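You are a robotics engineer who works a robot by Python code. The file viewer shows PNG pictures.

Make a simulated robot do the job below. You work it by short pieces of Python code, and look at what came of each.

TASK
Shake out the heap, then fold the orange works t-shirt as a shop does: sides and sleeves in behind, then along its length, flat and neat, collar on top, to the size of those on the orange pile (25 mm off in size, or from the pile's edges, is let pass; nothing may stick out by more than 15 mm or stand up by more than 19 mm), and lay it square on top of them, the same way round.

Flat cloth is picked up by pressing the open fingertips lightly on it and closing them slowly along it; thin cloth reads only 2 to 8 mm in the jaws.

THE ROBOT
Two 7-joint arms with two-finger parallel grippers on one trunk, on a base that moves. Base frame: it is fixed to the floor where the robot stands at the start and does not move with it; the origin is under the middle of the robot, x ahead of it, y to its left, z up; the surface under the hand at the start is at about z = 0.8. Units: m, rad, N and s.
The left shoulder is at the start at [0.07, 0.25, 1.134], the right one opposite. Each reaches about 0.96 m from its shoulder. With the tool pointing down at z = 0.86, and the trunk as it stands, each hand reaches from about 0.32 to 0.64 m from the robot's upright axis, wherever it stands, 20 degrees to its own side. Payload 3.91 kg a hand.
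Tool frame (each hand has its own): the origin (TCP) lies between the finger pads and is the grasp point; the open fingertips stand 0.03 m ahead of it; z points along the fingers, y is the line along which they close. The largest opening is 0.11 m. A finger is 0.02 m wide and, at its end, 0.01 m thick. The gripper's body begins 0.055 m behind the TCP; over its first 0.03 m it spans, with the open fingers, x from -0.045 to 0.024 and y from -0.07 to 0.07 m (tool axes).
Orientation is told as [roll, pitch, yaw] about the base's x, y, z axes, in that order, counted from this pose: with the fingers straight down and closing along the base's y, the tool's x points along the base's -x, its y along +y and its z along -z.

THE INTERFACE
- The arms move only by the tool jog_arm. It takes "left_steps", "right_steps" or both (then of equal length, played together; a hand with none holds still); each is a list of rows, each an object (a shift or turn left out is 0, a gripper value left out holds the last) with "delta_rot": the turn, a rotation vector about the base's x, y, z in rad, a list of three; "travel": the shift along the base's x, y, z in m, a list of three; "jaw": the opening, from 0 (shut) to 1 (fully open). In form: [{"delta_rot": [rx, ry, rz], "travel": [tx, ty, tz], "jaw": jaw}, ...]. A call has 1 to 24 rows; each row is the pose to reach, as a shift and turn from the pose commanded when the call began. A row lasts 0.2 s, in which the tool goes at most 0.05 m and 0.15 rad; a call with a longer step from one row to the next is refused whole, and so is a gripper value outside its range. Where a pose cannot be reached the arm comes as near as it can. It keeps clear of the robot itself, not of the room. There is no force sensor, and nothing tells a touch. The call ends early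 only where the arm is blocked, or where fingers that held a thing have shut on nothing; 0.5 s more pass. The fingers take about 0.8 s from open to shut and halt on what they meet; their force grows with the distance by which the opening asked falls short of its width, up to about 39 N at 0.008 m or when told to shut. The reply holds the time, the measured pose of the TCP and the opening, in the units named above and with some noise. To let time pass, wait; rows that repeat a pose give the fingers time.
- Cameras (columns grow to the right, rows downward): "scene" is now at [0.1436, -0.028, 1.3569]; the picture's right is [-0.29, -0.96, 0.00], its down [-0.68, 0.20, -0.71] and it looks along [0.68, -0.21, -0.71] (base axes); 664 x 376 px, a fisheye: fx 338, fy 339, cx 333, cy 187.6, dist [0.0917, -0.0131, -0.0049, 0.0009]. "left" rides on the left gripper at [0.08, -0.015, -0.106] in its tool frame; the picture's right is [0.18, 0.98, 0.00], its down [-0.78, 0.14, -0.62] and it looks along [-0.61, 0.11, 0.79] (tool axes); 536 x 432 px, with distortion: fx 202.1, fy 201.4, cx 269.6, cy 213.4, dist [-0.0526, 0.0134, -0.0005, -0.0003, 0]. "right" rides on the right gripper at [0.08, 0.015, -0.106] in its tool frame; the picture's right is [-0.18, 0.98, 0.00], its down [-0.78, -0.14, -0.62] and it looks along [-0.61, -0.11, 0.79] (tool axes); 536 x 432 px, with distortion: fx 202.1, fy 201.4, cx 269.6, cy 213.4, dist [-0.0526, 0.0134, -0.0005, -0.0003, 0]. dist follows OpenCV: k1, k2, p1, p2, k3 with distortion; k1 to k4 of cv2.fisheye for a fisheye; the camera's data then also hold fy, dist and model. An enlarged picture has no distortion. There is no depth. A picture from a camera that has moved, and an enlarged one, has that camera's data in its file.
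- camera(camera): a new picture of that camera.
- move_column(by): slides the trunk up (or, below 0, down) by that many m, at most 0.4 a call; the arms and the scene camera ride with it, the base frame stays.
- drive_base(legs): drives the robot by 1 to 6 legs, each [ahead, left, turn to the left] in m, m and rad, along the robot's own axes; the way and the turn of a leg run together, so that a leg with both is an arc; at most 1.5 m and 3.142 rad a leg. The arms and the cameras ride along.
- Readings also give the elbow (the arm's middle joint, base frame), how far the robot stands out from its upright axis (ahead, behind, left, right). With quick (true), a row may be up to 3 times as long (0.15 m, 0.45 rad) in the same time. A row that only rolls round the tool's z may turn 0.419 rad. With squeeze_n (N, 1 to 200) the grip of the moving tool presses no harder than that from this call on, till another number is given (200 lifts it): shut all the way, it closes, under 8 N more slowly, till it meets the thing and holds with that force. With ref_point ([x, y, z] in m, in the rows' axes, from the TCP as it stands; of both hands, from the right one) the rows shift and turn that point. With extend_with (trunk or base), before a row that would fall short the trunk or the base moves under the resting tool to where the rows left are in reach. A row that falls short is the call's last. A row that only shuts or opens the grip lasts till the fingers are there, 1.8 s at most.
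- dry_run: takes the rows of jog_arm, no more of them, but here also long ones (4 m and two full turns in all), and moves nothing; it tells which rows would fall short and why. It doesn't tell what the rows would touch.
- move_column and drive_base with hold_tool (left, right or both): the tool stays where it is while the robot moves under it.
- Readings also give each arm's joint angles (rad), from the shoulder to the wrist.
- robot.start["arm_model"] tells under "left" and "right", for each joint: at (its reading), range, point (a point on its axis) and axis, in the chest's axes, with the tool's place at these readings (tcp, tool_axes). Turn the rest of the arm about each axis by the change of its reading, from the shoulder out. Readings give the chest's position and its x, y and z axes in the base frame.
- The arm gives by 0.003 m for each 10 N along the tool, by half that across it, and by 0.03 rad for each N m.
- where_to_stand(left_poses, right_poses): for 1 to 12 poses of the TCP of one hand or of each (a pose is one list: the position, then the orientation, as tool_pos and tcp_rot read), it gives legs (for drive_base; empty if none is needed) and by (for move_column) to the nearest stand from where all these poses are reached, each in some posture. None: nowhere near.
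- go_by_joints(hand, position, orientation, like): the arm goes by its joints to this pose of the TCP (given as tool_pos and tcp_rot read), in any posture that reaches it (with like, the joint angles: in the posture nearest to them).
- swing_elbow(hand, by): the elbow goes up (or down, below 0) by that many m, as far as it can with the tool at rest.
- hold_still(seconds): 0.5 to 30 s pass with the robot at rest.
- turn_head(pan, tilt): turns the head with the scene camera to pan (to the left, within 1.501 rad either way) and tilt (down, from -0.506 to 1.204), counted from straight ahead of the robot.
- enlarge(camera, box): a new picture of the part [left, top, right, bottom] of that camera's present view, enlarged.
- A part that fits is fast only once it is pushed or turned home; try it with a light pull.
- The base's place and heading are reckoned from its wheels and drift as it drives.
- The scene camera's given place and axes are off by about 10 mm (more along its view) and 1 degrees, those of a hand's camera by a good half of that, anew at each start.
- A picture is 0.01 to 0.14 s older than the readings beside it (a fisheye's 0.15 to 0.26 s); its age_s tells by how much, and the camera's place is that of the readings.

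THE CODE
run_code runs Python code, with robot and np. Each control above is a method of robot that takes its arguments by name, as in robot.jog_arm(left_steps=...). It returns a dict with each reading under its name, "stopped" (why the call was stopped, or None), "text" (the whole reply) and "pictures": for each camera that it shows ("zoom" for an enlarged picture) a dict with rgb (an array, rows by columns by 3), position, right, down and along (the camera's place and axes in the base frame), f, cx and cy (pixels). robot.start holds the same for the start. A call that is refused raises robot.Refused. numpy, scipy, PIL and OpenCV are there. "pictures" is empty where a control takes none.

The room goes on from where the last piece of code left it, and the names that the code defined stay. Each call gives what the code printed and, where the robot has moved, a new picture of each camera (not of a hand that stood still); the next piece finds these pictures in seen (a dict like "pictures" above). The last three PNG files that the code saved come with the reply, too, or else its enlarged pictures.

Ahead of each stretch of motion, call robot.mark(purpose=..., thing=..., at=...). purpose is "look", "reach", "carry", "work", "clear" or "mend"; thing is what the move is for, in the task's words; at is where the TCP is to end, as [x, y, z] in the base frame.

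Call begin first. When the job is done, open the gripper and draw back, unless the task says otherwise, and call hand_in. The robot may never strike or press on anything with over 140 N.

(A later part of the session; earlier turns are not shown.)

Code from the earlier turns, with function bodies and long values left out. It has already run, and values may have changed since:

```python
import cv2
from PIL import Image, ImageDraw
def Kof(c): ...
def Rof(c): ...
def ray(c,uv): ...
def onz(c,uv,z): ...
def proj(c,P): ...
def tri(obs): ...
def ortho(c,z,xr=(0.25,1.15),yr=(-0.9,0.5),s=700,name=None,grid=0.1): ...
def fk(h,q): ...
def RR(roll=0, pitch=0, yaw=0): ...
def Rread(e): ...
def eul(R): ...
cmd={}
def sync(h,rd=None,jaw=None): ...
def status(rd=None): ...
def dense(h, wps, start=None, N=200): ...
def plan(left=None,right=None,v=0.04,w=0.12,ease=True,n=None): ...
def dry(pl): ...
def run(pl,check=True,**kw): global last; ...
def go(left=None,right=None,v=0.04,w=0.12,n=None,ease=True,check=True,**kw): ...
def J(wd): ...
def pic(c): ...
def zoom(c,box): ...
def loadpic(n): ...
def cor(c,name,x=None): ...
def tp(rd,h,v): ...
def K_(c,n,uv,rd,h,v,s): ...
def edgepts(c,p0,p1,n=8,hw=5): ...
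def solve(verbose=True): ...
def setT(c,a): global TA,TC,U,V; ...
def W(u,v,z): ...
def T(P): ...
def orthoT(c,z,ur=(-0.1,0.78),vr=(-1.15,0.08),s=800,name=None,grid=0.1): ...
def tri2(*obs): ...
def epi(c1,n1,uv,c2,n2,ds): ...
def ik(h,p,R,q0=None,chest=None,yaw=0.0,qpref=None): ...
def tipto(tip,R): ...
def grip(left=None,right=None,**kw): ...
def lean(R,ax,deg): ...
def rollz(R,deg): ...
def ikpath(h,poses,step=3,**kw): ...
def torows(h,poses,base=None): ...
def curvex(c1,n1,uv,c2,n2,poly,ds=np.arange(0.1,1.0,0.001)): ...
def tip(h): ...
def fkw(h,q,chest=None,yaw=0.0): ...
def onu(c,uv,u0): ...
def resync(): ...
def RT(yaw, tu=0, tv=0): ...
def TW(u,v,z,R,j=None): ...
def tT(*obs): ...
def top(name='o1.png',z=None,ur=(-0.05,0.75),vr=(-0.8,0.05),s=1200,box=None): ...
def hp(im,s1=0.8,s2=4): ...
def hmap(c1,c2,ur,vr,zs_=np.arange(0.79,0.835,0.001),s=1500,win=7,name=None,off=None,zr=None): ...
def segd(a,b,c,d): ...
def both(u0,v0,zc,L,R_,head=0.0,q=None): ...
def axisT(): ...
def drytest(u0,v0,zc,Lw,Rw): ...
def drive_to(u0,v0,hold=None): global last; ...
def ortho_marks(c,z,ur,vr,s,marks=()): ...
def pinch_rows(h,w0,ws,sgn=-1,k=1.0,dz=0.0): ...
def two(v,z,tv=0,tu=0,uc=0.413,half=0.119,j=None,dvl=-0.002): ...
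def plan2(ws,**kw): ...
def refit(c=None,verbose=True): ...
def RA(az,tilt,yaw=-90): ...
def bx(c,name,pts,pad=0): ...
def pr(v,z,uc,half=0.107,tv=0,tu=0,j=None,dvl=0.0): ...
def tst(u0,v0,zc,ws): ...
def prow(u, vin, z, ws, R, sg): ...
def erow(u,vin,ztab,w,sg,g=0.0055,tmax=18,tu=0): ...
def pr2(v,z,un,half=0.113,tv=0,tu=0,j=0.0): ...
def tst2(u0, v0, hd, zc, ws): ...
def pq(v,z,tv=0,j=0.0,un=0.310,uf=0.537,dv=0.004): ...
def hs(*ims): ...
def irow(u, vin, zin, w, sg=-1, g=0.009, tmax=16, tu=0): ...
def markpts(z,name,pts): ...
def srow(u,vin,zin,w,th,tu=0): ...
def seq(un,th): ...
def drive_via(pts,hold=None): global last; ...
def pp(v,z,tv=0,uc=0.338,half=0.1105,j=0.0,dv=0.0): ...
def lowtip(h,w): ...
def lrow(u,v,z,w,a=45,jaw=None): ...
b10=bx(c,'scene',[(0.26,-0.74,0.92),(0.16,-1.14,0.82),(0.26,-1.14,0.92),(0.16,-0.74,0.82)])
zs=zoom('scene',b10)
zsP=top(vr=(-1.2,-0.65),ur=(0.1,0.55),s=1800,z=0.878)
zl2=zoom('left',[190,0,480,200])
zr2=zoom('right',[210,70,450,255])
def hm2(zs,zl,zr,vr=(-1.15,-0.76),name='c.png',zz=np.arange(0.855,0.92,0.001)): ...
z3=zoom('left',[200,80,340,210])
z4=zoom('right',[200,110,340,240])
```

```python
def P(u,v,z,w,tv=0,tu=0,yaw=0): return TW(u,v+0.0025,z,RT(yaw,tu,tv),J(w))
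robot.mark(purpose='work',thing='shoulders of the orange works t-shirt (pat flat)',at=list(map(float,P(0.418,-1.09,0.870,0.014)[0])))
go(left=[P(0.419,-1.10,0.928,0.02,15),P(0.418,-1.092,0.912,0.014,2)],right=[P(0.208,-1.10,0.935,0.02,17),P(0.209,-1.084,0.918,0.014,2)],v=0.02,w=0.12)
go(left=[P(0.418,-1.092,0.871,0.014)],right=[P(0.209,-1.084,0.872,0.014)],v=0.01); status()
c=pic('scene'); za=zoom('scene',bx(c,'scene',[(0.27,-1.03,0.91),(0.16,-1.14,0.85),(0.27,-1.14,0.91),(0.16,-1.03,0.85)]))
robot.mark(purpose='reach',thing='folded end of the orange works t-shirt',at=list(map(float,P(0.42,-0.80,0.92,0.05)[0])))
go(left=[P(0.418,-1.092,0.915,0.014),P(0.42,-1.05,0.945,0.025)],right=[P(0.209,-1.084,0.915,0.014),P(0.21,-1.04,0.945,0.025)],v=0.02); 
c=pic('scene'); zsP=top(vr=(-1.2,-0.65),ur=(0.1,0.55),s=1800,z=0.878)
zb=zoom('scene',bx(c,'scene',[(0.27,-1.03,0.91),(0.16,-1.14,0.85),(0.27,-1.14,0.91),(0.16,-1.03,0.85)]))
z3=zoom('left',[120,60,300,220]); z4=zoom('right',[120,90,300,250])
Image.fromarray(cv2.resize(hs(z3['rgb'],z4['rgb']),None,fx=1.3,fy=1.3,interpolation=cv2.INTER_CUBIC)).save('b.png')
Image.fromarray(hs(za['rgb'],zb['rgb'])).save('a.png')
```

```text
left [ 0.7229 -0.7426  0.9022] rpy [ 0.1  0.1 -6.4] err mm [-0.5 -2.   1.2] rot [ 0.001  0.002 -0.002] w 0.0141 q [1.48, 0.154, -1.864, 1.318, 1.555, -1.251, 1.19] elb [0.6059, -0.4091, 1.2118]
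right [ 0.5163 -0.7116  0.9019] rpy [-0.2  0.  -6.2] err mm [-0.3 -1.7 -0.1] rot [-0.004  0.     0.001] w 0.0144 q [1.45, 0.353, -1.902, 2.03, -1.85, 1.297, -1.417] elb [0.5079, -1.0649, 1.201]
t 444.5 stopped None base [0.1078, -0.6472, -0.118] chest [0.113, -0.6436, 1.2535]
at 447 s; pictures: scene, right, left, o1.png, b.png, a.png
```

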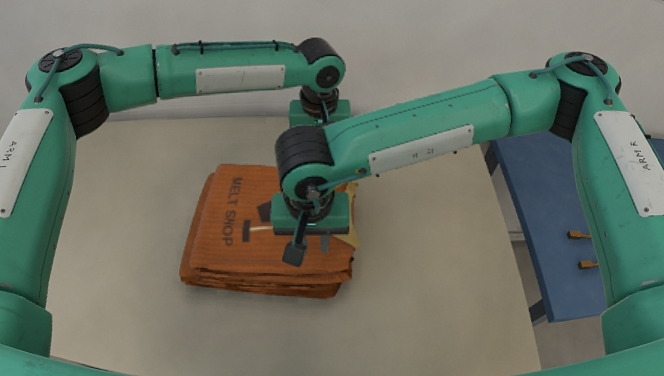

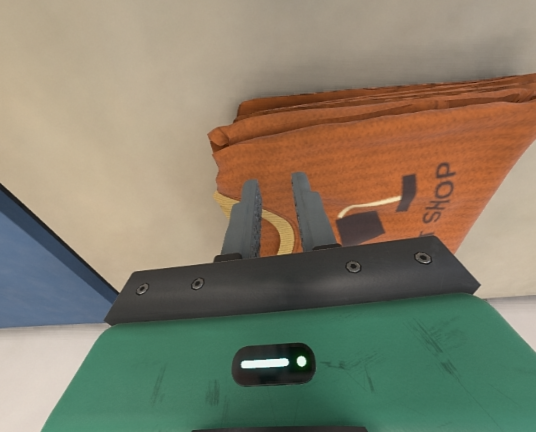

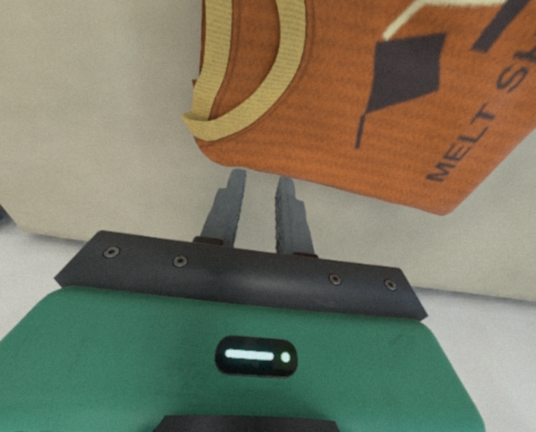

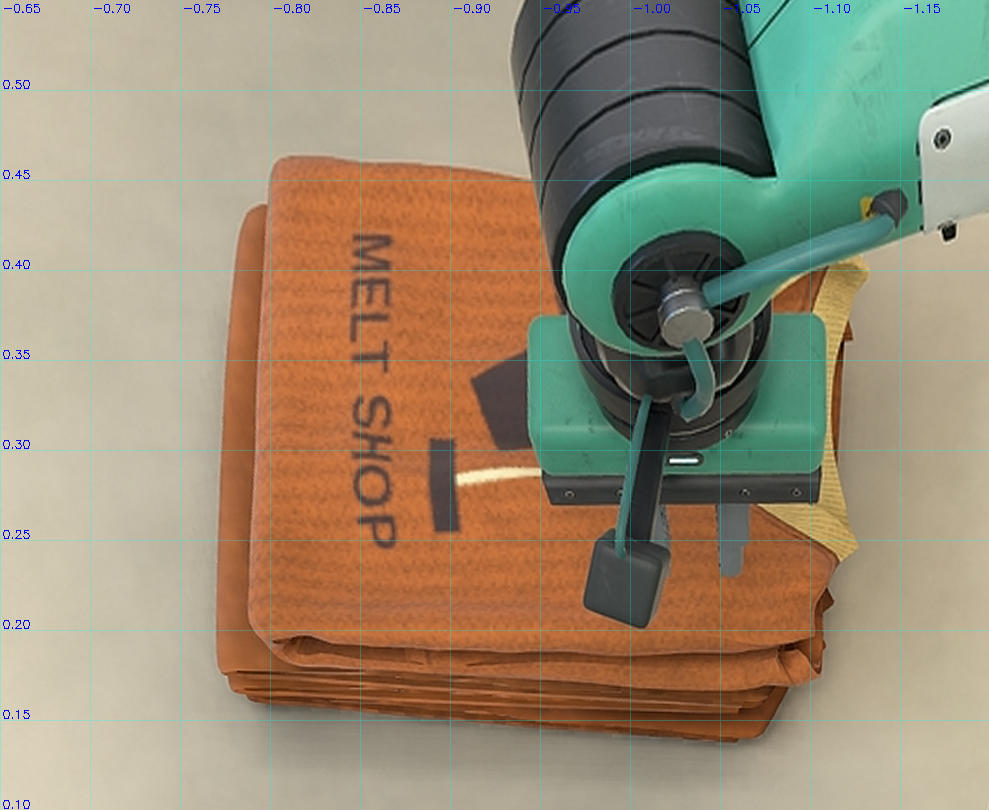

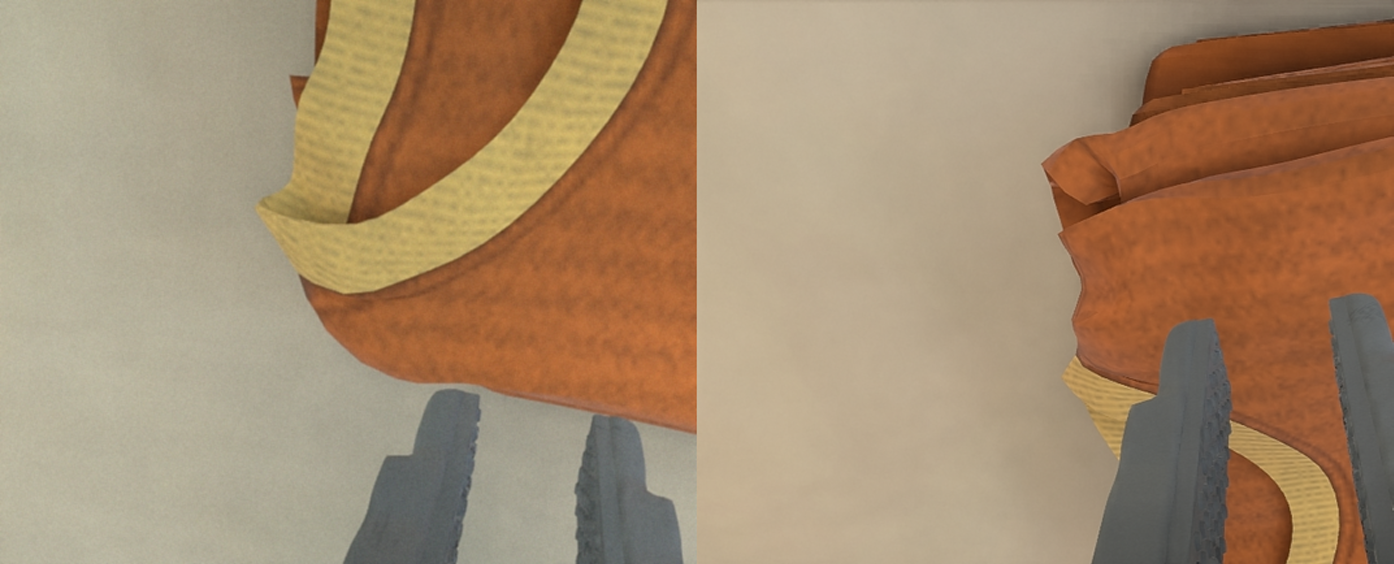

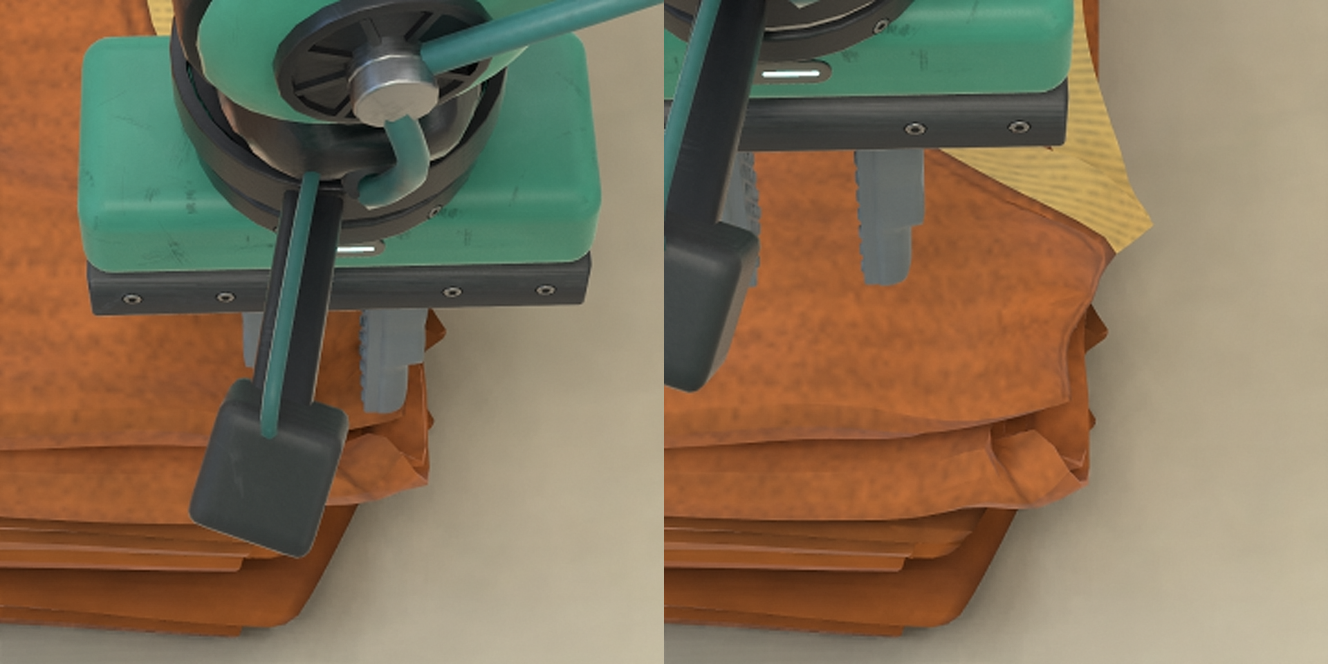

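```python
zt1=zoom('scene',bx(c,'scene',[(0.43,-1.08,0.90),(0.35,-1.15,0.86),(0.43,-1.15,0.90),(0.35,-1.08,0.86)]))
print('near tip',tT((zb,'scene',(1153-664,225)),(z4,'right',((1063-697)/1.3,377/1.3))))
print('near neck',tT((zb,'scene',(1115-664,254)),(z4,'right',((1078-697)/1.3,355/1.3))))
print('near corner',tT((zb,'scene',(1068-664,402)),(z4,'right',((1059-697)/1.3,235/1.3))))
print('near hem corner',tT((zb,'scene',(1088-664,487)),(z4,'right',((1042-697)/1.3,165/1.3))))
zfold=zoom('scene',bx(c,'scene',[(0.24,-0.73,0.90),(0.16,-0.84,0.80),(0.24,-0.84,0.90),(0.16,-0.73,0.80)]))
zrf=zoom('right',[456,50,536,130])
Image.fromarray(hs(zt1['rgb'],zfold['rgb'])).save('a.png')
for tul,tur in ((0,0),(0,12),(-8,12)):
    Ls=[TW(0.40,v,z,RT(0,tul,45),J(0.03)) for v,z in ((-1.13,0.93),(-1.10,0.885),(-1.145,0.885),(-1.175,0.9))]
    Rs=[TW(0.247,v,z,RT(0,tur,45),J(0.03)) for v,z in ((-1.13,0.93),(-1.10,0.875),(-1.145,0.88),(-1.175,0.9))]
    print(tul,tur,dry(plan(left=Ls,right=Rs))[:300]); print('    ',tst2(-0.204,-1.14,0,1.253,list(zip(Ls,Rs))))
```

```text
near tip (array([ 0.2615, -1.1299,  0.8514]), [[-0.8, -5.2], [-1.0, -2.8]])
near neck (array([ 0.2497, -1.1184,  0.8575]), [[-0.6, -5.6], [-0.9, -3.1]])
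near corner (array([ 0.2   , -1.1031,  0.8733]), [[1.7, -5.7], [0.3, -3.9]])
near hem corner (array([ 0.1852, -1.1085,  0.8515]), [[1.4, -2.7], [0.5, -1.9]])
0 0 left hand would fall short: row 11, 12 (row 11: joint 2, 6 at its end (1 is at the shoulder); short by 0.028 m and 0.0 rad; no clear posture reaches the last pose from here; it does with the base 0.0 m ahead and -0.1 to the left; it does with the tool turned by [-0.524, 0.052, 0.0] rad about the bas
     every row is in reach
0 12 left hand would fall short: row 11, 12 (row 11: joint 2 at its end (1 is at the shoulder); short by 0.029 m and 0.0 rad; no clear posture reaches the last pose from here; it does with the base 0.0 m ahead and -0.1 to the left; it does with the tool turned by [-0.524, 0.052, 0.0] rad about the base a
     every row is in reach
-8 12 left hand would fall short: row 10, 11, 12 (row 10: joint 2, 6 at its end (1 is at the shoulder); short by 0.007 m and 0.0 rad; no clear posture reaches the last pose from here; it does with the base 0.0 m ahead and -0.1 to the left and the trunk moved by -0.15; it does with the tool turned by [-0.4
     every row is in reach
at 447 s; pictures: scene, a.png
```

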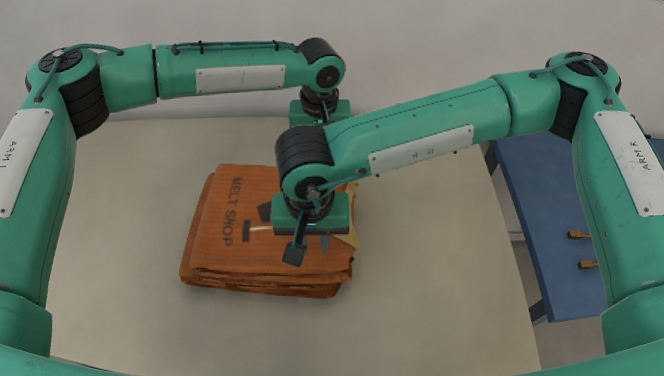

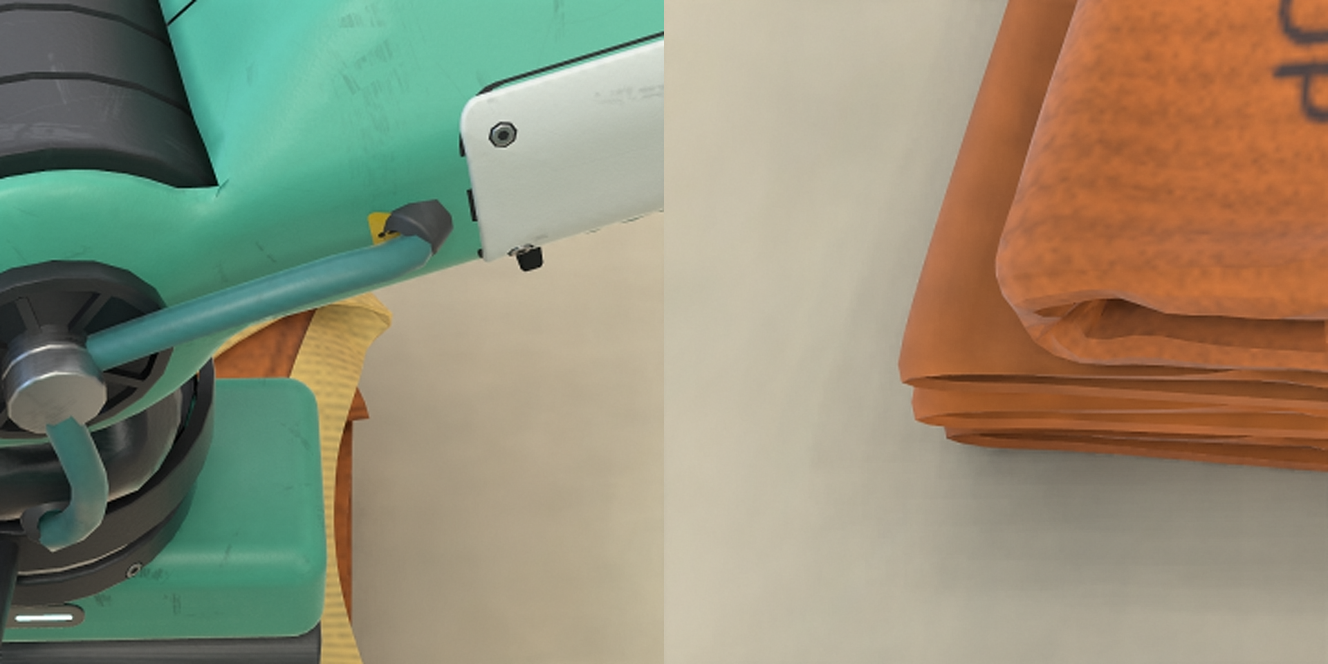

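```python
robot.mark(purpose='work',thing='folded end of the orange works t-shirt (draw it square on the pile)',at=list(map(float,P(0.42,-0.775,0.866,0.012)[0])))
go(left=[P(0.42,-0.86,0.935,0.014),P(0.42,-0.816,0.905,0.012)],right=[P(0.235,-0.85,0.935,0.014),P(0.235,-0.807,0.905,0.012)],v=0.04)
go(left=[P(0.42,-0.816,0.865,0.012)],right=[P(0.235,-0.807,0.865,0.012)],v=0.012); status()
c=pic('scene'); bC=bx(c,'scene',[(0.27,-1.03,0.90),(0.16,-1.14,0.85),(0.27,-1.14,0.90),(0.16,-1.03,0.85)])
za=zoom('scene',bC); r1=zoom('right',[150,90,370,250])
go(left=[P(0.42,-0.804,0.865,0.012)],right=[P(0.235,-0.795,0.865,0.012)],v=0.005); status()
zb=zoom('scene',bC); r2=zoom('right',[150,90,370,250])
Image.fromarray(hs(za['rgb'],zb['rgb'])).save('a.png'); Image.fromarray(hs(r1['rgb'],r2['rgb'])).save('b.png')
```

```text
left [ 0.7545 -0.4691  0.8969] rpy [ 0.2  0.1 -6. ] err mm [-1.  -2.6  1.9] rot [0.004 0.002 0.005] w 0.0112 q [1.494, 0.717, -1.899, 1.571, 1.504, -1.197, 0.892] elb [0.547, -0.1938, 1.2271]
right [ 0.5724 -0.4392  0.8982] rpy [-0.2  0.  -6.3] err mm [-0.2 -1.8  3.2] rot [-0.003  0.    -0.001] w 0.0118 q [1.386, -0.332, -1.84, 1.262, -1.681, 1.323, -1.522] elb [0.5271, -0.796, 1.1841]
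t 451.5 stopped None base [0.1078, -0.6472, -0.118] chest [0.1122, -0.6412, 1.257]
left [ 0.756  -0.458   0.8969] rpy [ 0.1  0.1 -6.1] err mm [-0.8 -3.5  1.9] rot [0.002 0.002 0.003] w 0.0112 q [1.492, 0.74, -1.895, 1.571, 1.506, -1.196, 0.869] elb [0.5432, -0.1862, 1.2269]
right [ 0.5743 -0.4298  0.8976] rpy [-0.6  0.  -6.3] err mm [ 0.4 -4.4  2.6] rot [-0.01   0.001 -0.001] w 0.0122 q [1.381, -0.363, -1.84, 1.216, -1.676, 1.332, -1.536] elb [0.5231, -0.7841, 1.1829]
t 452.6 stopped None base [0.1078, -0.6473, -0.118] chest [0.1123, -0.6418, 1.2571]
at 453 s; pictures: scene, right, left, a.png, b.png
```

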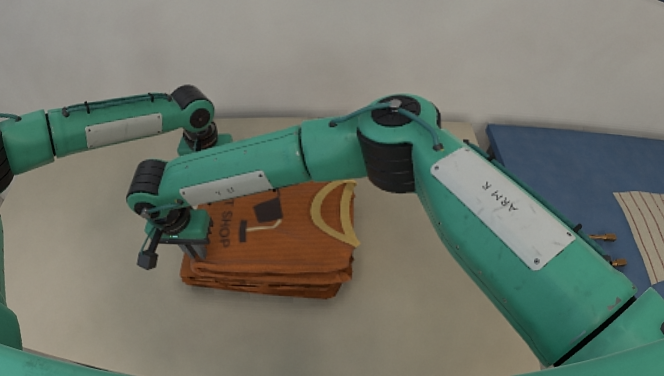

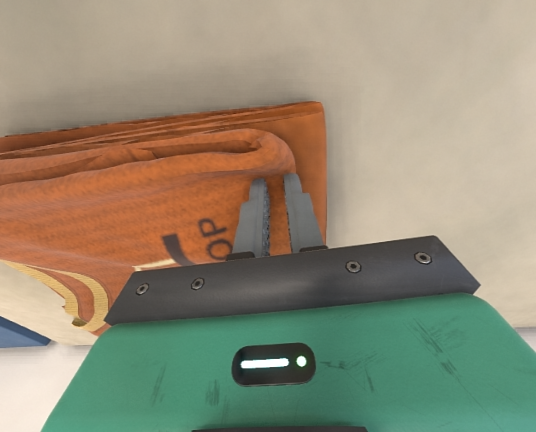

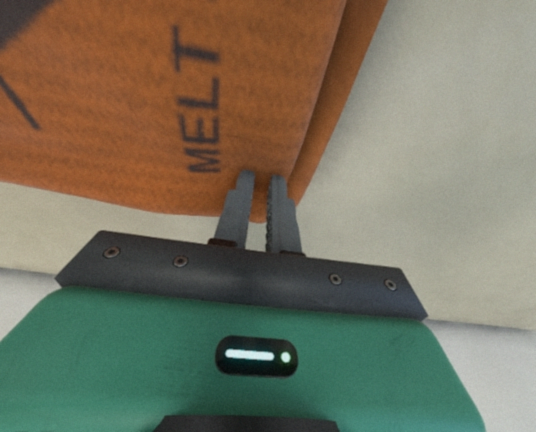

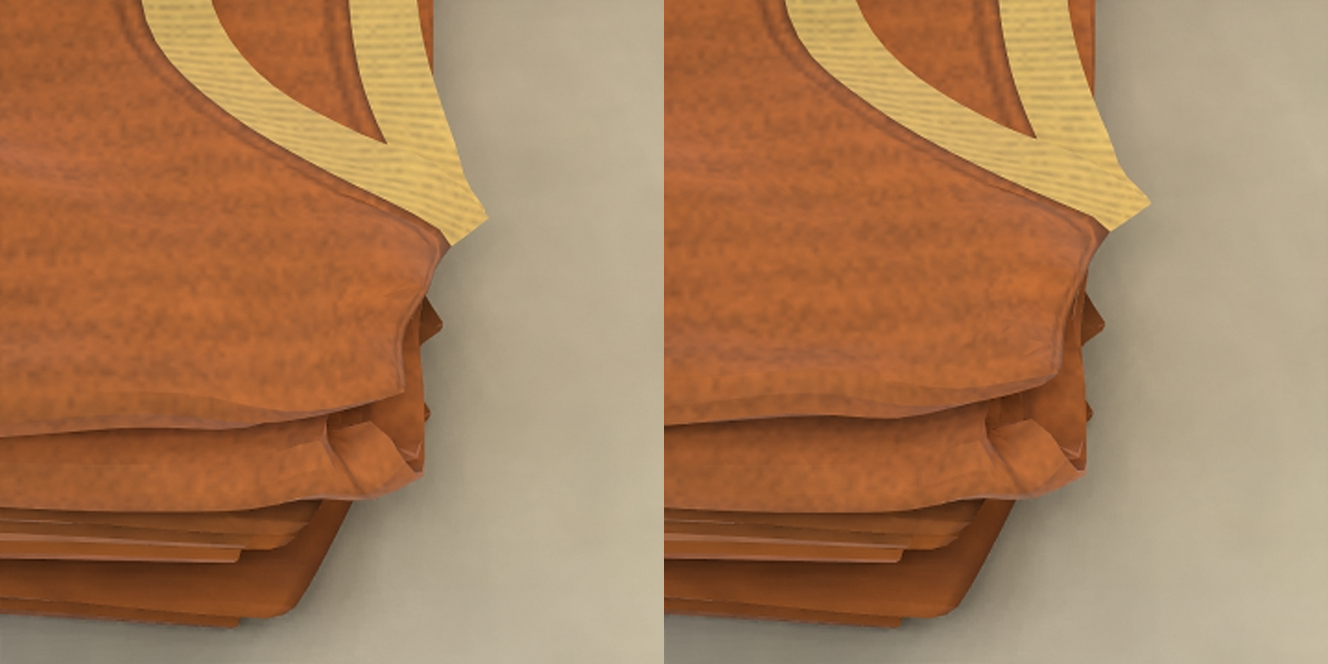

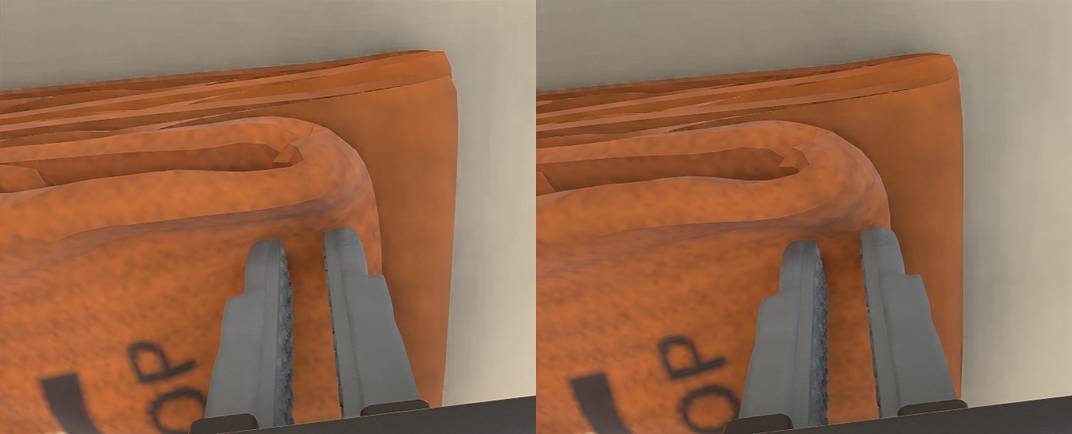

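```python
robot.mark(purpose='reach',thing='folded end of the orange works t-shirt',at=list(map(float,P(0.42,-0.795,0.866,0.05)[0])))
go(left=[P(0.42,-0.804,0.895,0.012),P(0.42,-0.802,0.912,0.045)],right=[P(0.235,-0.797,0.895,0.012),P(0.23,-0.797,0.912,0.045)],v=0.02)
drive_to(-0.204,-0.91,hold='both'); status()
z1=zoom('left',[170,40,390,240]); z2=zoom('right',[170,70,390,260])
Image.fromarray(hs(orthoT(cor(z1,'left'),0.876,(0.36,0.48),(-0.85,-0.73),4000,None,0.01),orthoT(cor(z2,'right'),0.876,(0.17,0.29),(-0.85,-0.73),4000,None,0.01))).save('b.png')
zsP=top(vr=(-1.2,-0.65),ur=(0.1,0.55),s=1800,z=0.876)
```

```text
axis [-0.205 -0.906  0.   ] head -0.9 stopped None tips [[ 0.421 -0.803  0.913]] [[ 0.231 -0.799  0.912]]
left [ 0.7572 -0.4565  0.943 ] rpy [ 0.  -0.3 -6.1] err mm [0. 0. 0.] rot [0. 0. 0.] w 0.0454 q [1.532, 0.473, -1.84, 1.553, 1.531, -1.279, 1.108] elb [0.6082, -0.1319, 1.241]
right [ 0.5697 -0.4311  0.9423] rpy [-0.1  0.1 -6.4] err mm [0. 0. 0.] rot [0. 0. 0.] w 0.0454 q [1.492, 0.035, -1.826, 1.747, -1.698, 1.333, -1.415] elb [0.5609, -0.79, 1.225]
t 457.9 stopped None base [0.1246, -0.49, -0.125] chest [0.1315, -0.4904, 1.2604]
at 458 s; pictures: scene, right, left, b.png, o1.png
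```

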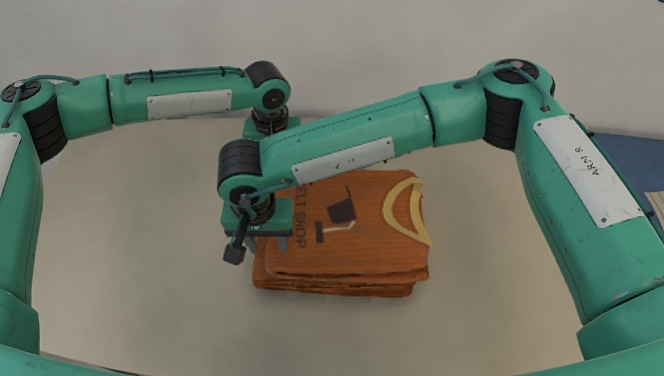

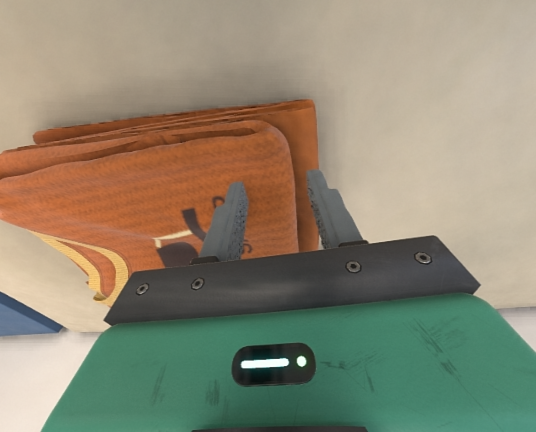

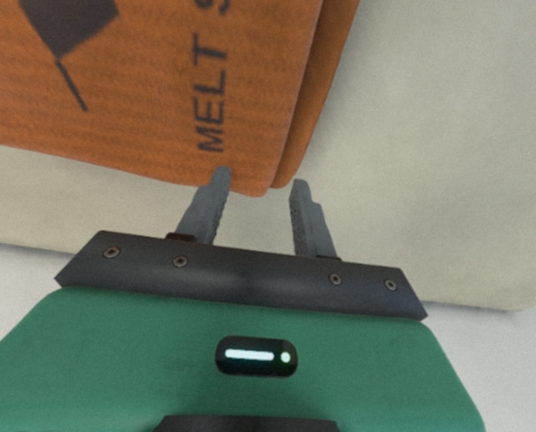

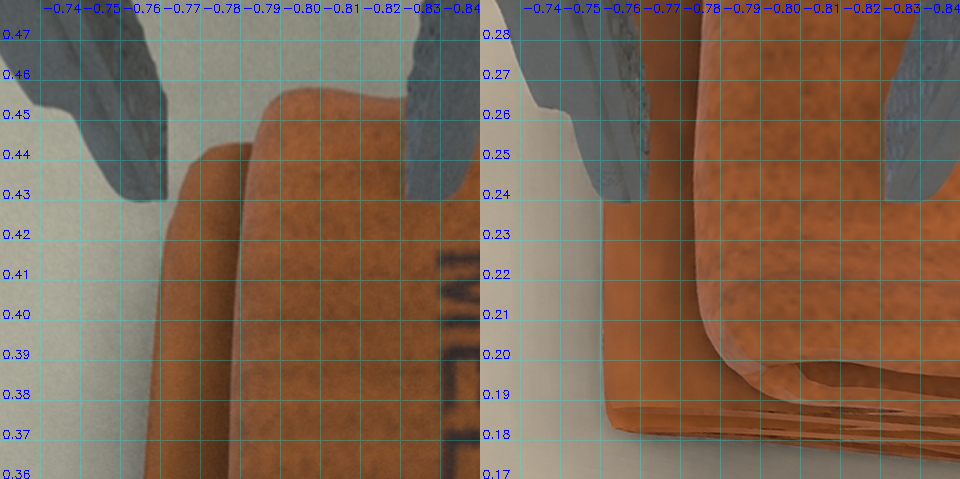

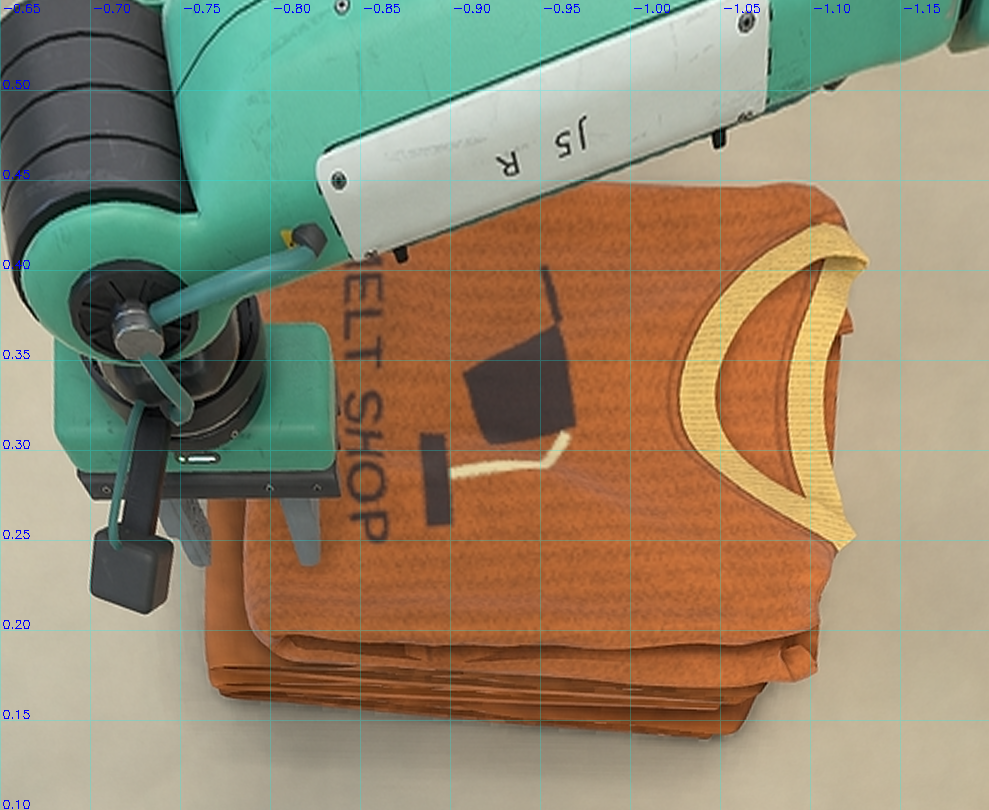

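```python
go(left=[irow(0.415,-0.815,0.90,0.042),irow(0.415,-0.815,0.871,0.042)],right=[irow(0.232,-0.808,0.90,0.042),irow(0.232,-0.808,0.872,0.042)],v=0.013,w=0.09); status()
robot.mark(purpose='work',thing='folded end of the orange works t-shirt (draw it square on the pile)',at=list(map(float,P(0.415,-0.77,0.872,0.01)[0])))
wz=((0.036,0),(0.030,0),(0.025,-0.0005),(0.020,-0.001),(0.015,-0.0015),(0.010,-0.002),(0,-0.002),(0,-0.002),(0,-0.002),(0,-0.002))
run({'left':[irow(0.415,-0.815,0.871+dz,w,tmax=18) for w,dz in wz],'right':[irow(0.232,-0.808,0.872+dz,w,tmax=18) for w,dz in wz]}); status()
z1=zoom('left',[190,90,350,240]); z2=zoom('right',[190,90,350,240])
Image.fromarray(cv2.resize(hs(z1['rgb'],z2['rgb']),None,fx=1.3,fy=1.3,interpolation=cv2.INTER_CUBIC)).save('b.png')
c=pic('scene'); b10=bx(c,'scene',[(0.26,-0.72,0.92),(0.16,-1.14,0.82),(0.26,-1.14,0.92),(0.16,-0.72,0.82)])
zs=zoom('scene',b10); Image.fromarray(cv2.resize(zs['rgb'],None,fx=2,fy=2,interpolation=cv2.INTER_CUBIC)[380:950]).save('a.png')
```

```text
left [ 0.7532 -0.4408  0.8962] rpy [-11.1   0.1  -6.1] err mm [-0.   0.4 -0.2] rot [-0.001  0.002  0.003] w 0.0426 q [1.405, 0.574, -1.787, 1.56, 1.534, -1.101, 0.998] elb [0.5889, -0.0929, 1.2001]
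right [ 0.5721 -0.4142  0.8976] rpy [-11.2   0.2  -6.4] err mm [0.  0.1 0.2] rot [-0.003  0.004 -0.003] w 0.0426 q [1.452, -0.12, -1.913, 1.557, -1.665, 1.436, -1.44] elb [0.561, -0.7291, 1.2068]
t 459.4 stopped None base [0.1246, -0.4901, -0.125] chest [0.1312, -0.4895, 1.2606]
left [ 0.7521 -0.4541  0.8978] rpy [-18.1  -0.1  -6.2] err mm [0.3 0.3 1.5] rot [-0.002 -0.002  0.001] w 0.0042 q [1.379, 0.595, -1.756, 1.56, 1.595, -1.012, 0.941] elb [0.5841, -0.0849, 1.1909]
right [ 0.5702 -0.4274  0.8972] rpy [-18.    0.   -6.2] err mm [-0.4  0.1 -0.1] rot [ 0. -0.  0.] w 0.0026 q [1.466, -0.154, -1.943, 1.529, -1.627, 1.524, -1.443] elb [0.561, -0.7159, 1.212]
t 466.5 stopped None base [0.1246, -0.4901, -0.125] chest [0.1311, -0.4894, 1.2598]
at 467 s; pictures: scene, right, left, b.png, a.png
```

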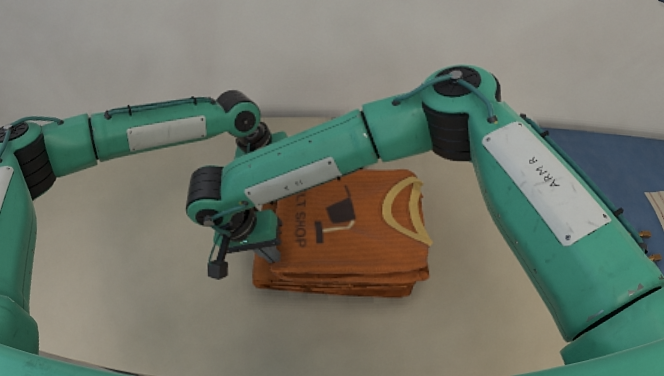

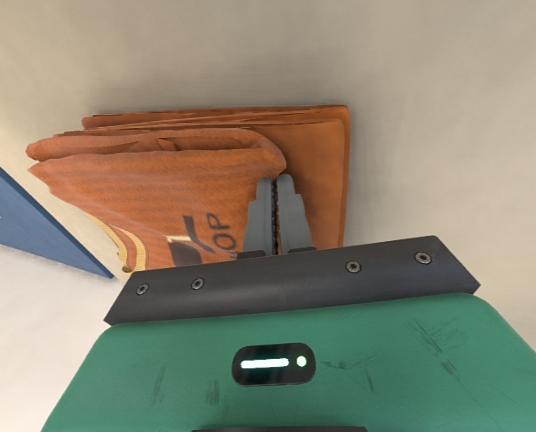

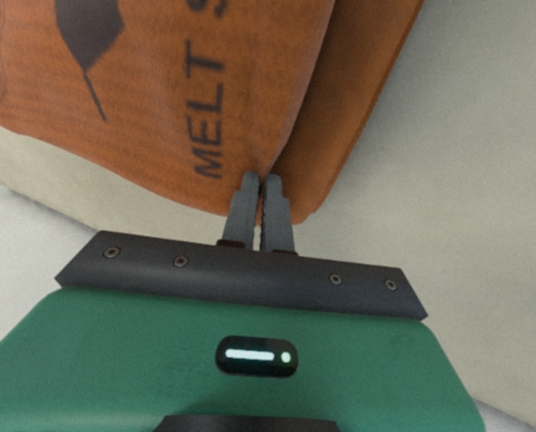

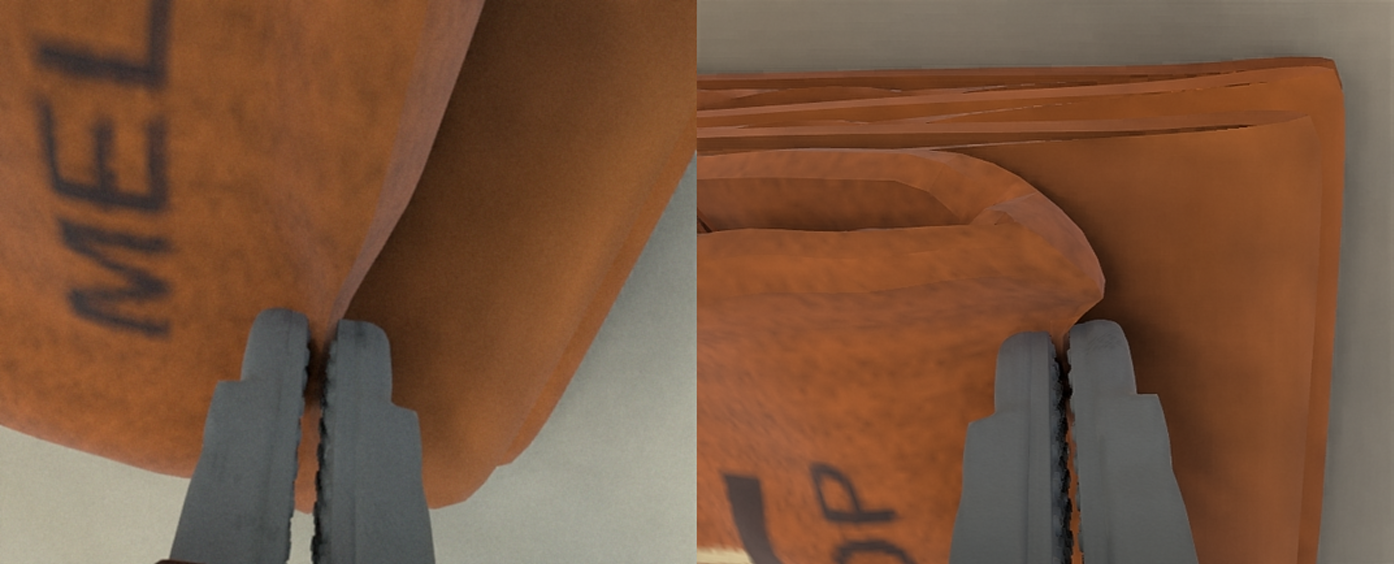

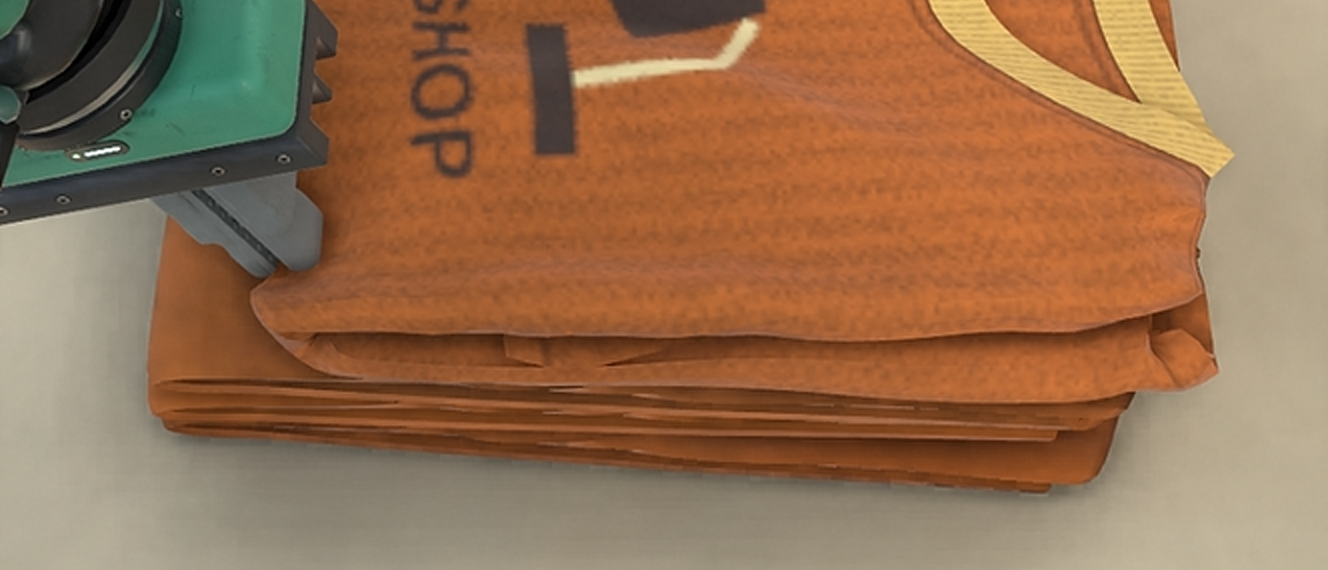

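```python
status()
print(b10)
```

```text
left [ 0.7521 -0.4541  0.8978] rpy [-18.1  -0.1  -6.2] err mm [0.3 0.3 1.5] rot [-0.002 -0.002  0.001] w 0.0042 q [1.379, 0.595, -1.756, 1.56, 1.595, -1.012, 0.941] elb [0.5841, -0.0849, 1.1909]
right [ 0.5702 -0.4274  0.8972] rpy [-18.    0.   -6.2] err mm [-0.4  0.1 -0.1] rot [ 0. -0.  0.] w 0.0026 q [1.466, -0.154, -1.943, 1.529, -1.627, 1.524, -1.443] elb [0.561, -0.7159, 1.212]
t 466.5 stopped None base [0.1246, -0.4901, -0.125] chest [0.1311, -0.4894, 1.2598]
[230.05877368979017, 228.39140740247538, 446.08776645047993, 298.5000425026838]
at 467 s; pictures: none, as the robot has not moved
```

```python
zs0=zoom('scene',b10)
cl=pic('left');cr=pic('right');cs=pic('scene')
def sv(c,n): Image.fromarray(c['rgb']).save(n)
sv(zs0,'a.png')
Image.fromarray(np.hstack([cl['rgb'],cr['rgb']])).save('b.png')
zs1=zoom('scene',[200,110,470,310]); sv(zs1,'c.png')
print(T(tip('left')),T(tip('right')))
```

```text
[[ 0.415      -0.81119577  0.86776393]] [[ 0.232      -0.80419577  0.86876393]]
at 467 s; pictures: a.png, b.png, c.png
```

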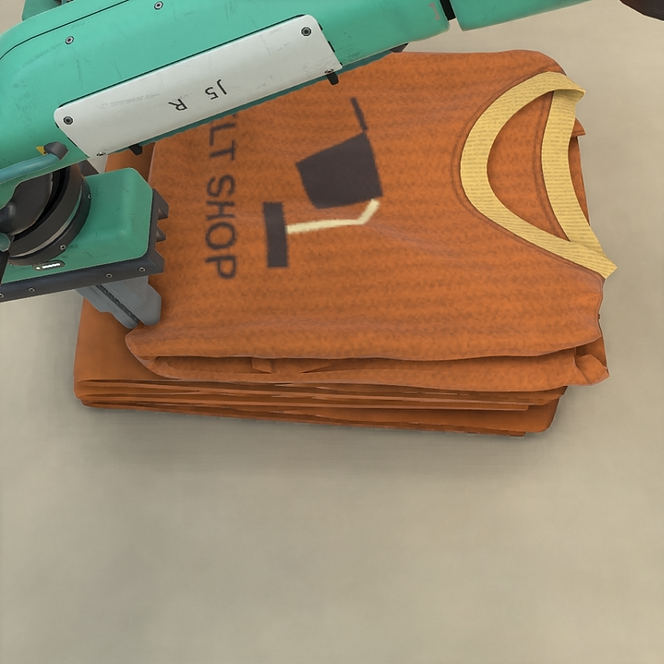

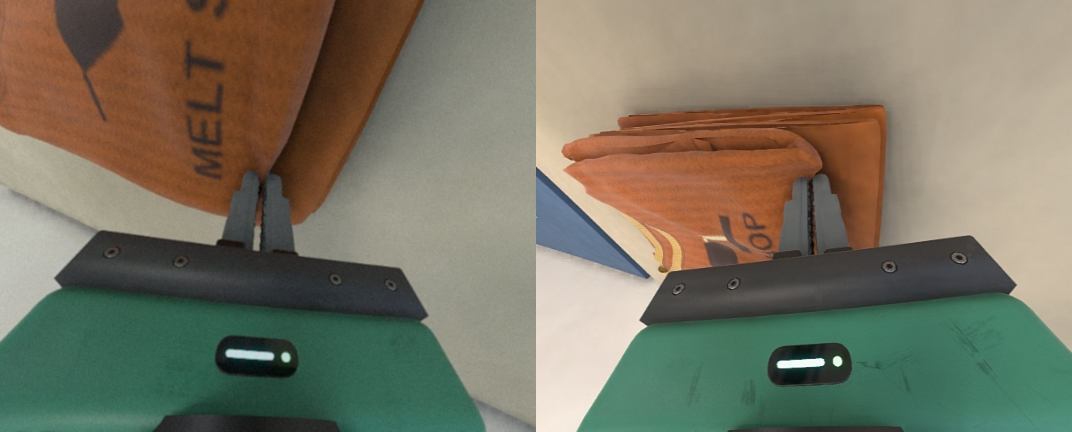

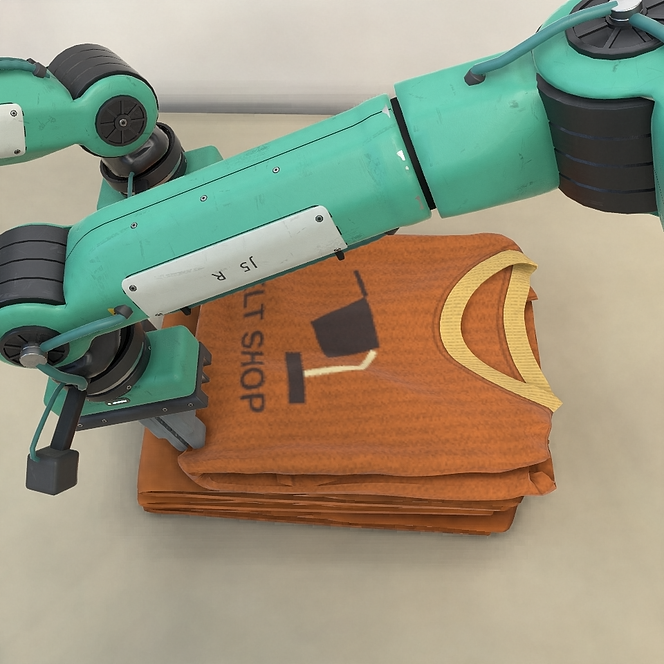

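```python
robot.mark(purpose="work",thing="orange works t-shirt: slide it square on the pile",at=[float(x) for x in W(0.232,-0.765,0.905)])
def sh(h,du=0,dv=0,dz=0):
    p,R_,j=cmd[h]; d=W(du,dv,0)-W(0,0,0); d=np.array([d[0],d[1],dz]); return (p+d,R_,j)
print(cmd['left'], irow(0.415,-0.815,0.869,0,tmax=18))
```

```text
(array([ 0.7517902 , -0.45440835,  0.89629563]), array([[-9.94047212e-01,  1.03617774e-01, -3.36674556e-02],
       [ 1.08950175e-01,  9.45395078e-01, -3.07177482e-01],
       [-3.40024665e-18, -3.09016994e-01, -9.51056516e-01]]), 0.0) (array([ 0.7517902 , -0.45440835,  0.89629563]), array([[-9.94047212e-01,  1.03617774e-01, -3.36674556e-02],
       [ 1.08950175e-01,  9.45395078e-01, -3.07177482e-01],
       [-3.40024665e-18, -3.09016994e-01, -9.51056516e-01]]), 0.0)
at 467 s; pictures: none, as the robot has not moved
```

```python
go(left=[irow(0.415,-0.812,0.876,0,tmax=18),irow(0.415,-0.799,0.878,0,tmax=18)],right=[irow(0.232,-0.805,0.877,0,tmax=18),irow(0.232,-0.790,0.879,0,tmax=18)],v=0.008)
status()
zs1=zoom('scene',b10)
Image.fromarray(np.hstack([zs0['rgb'][0:500],zs1['rgb'][0:500]])).save('a.png')
```

```text
left [ 0.7532 -0.4387  0.9048] rpy [-18.1   0.   -6.2] err mm [-0.3 -0.2 -0.5] rot [-0.002  0.     0.001] w 0.0042 q [1.386, 0.63, -1.747, 1.58, 1.606, -1.028, 0.92] elb [0.5789, -0.0729, 1.1951]
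right [ 0.5729 -0.4101  0.9065] rpy [-18.1   0.1  -6.2] err mm [ 0.3 -0.5  0.2] rot [-0.002  0.002  0.001] w 0.0026 q [1.471, -0.19, -1.925, 1.487, -1.609, 1.541, -1.454] elb [0.5598, -0.701, 1.2152]
t 467.7 stopped None base [0.1246, -0.4901, -0.125] chest [0.1313, -0.4895, 1.2598]
at 468 s; pictures: scene, right, left, a.png
```

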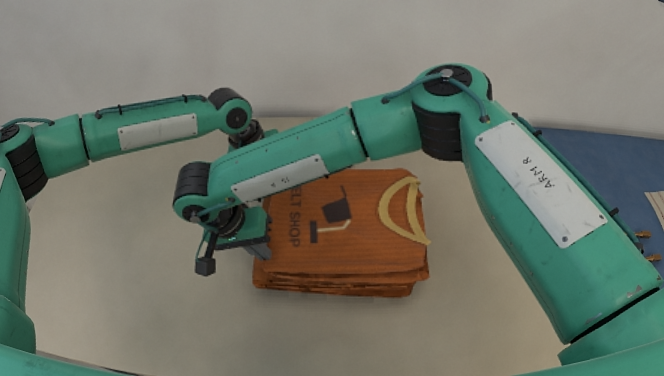

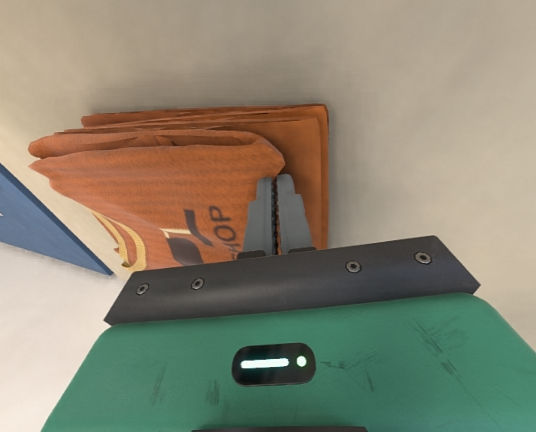

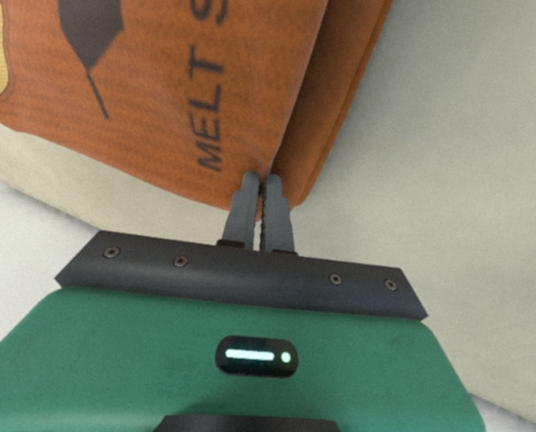

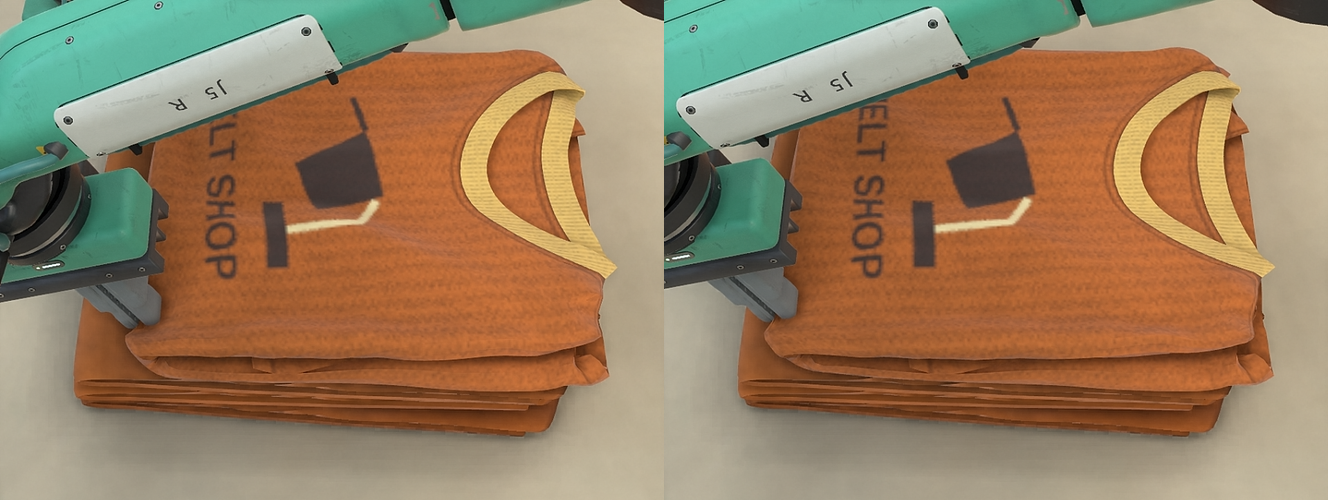

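```python
go(left=[irow(0.415,-0.779,0.880,0,tmax=18)],right=[irow(0.232,-0.768,0.881,0,tmax=18)],v=0.008)
status()
zs2=zoom('scene',b10)
Image.fromarray(np.hstack([zs1['rgb'][0:500],zs2['rgb'][0:500]])).save('a.png')
```

```text
left [ 0.7556 -0.4183  0.9069] rpy [-18.1   0.   -6.2] err mm [-0.1  0.3 -0.4] rot [-0.002  0.     0.001] w 0.0042 q [1.382, 0.672, -1.738, 1.588, 1.614, -1.037, 0.887] elb [0.5711, -0.058, 1.1961]
right [ 0.5749 -0.3875  0.9076] rpy [-18.1   0.1  -6.3] err mm [-0.1  0.3 -0.7] rot [-0.002  0.002 -0.001] w 0.0026 q [1.463, -0.244, -1.916, 1.421, -1.599, 1.553, -1.468] elb [0.557, -0.68, 1.2123]
t 469.3 stopped None base [0.1246, -0.4901, -0.125] chest [0.1313, -0.489, 1.2598]
at 469 s; pictures: scene, right, left, a.png
```

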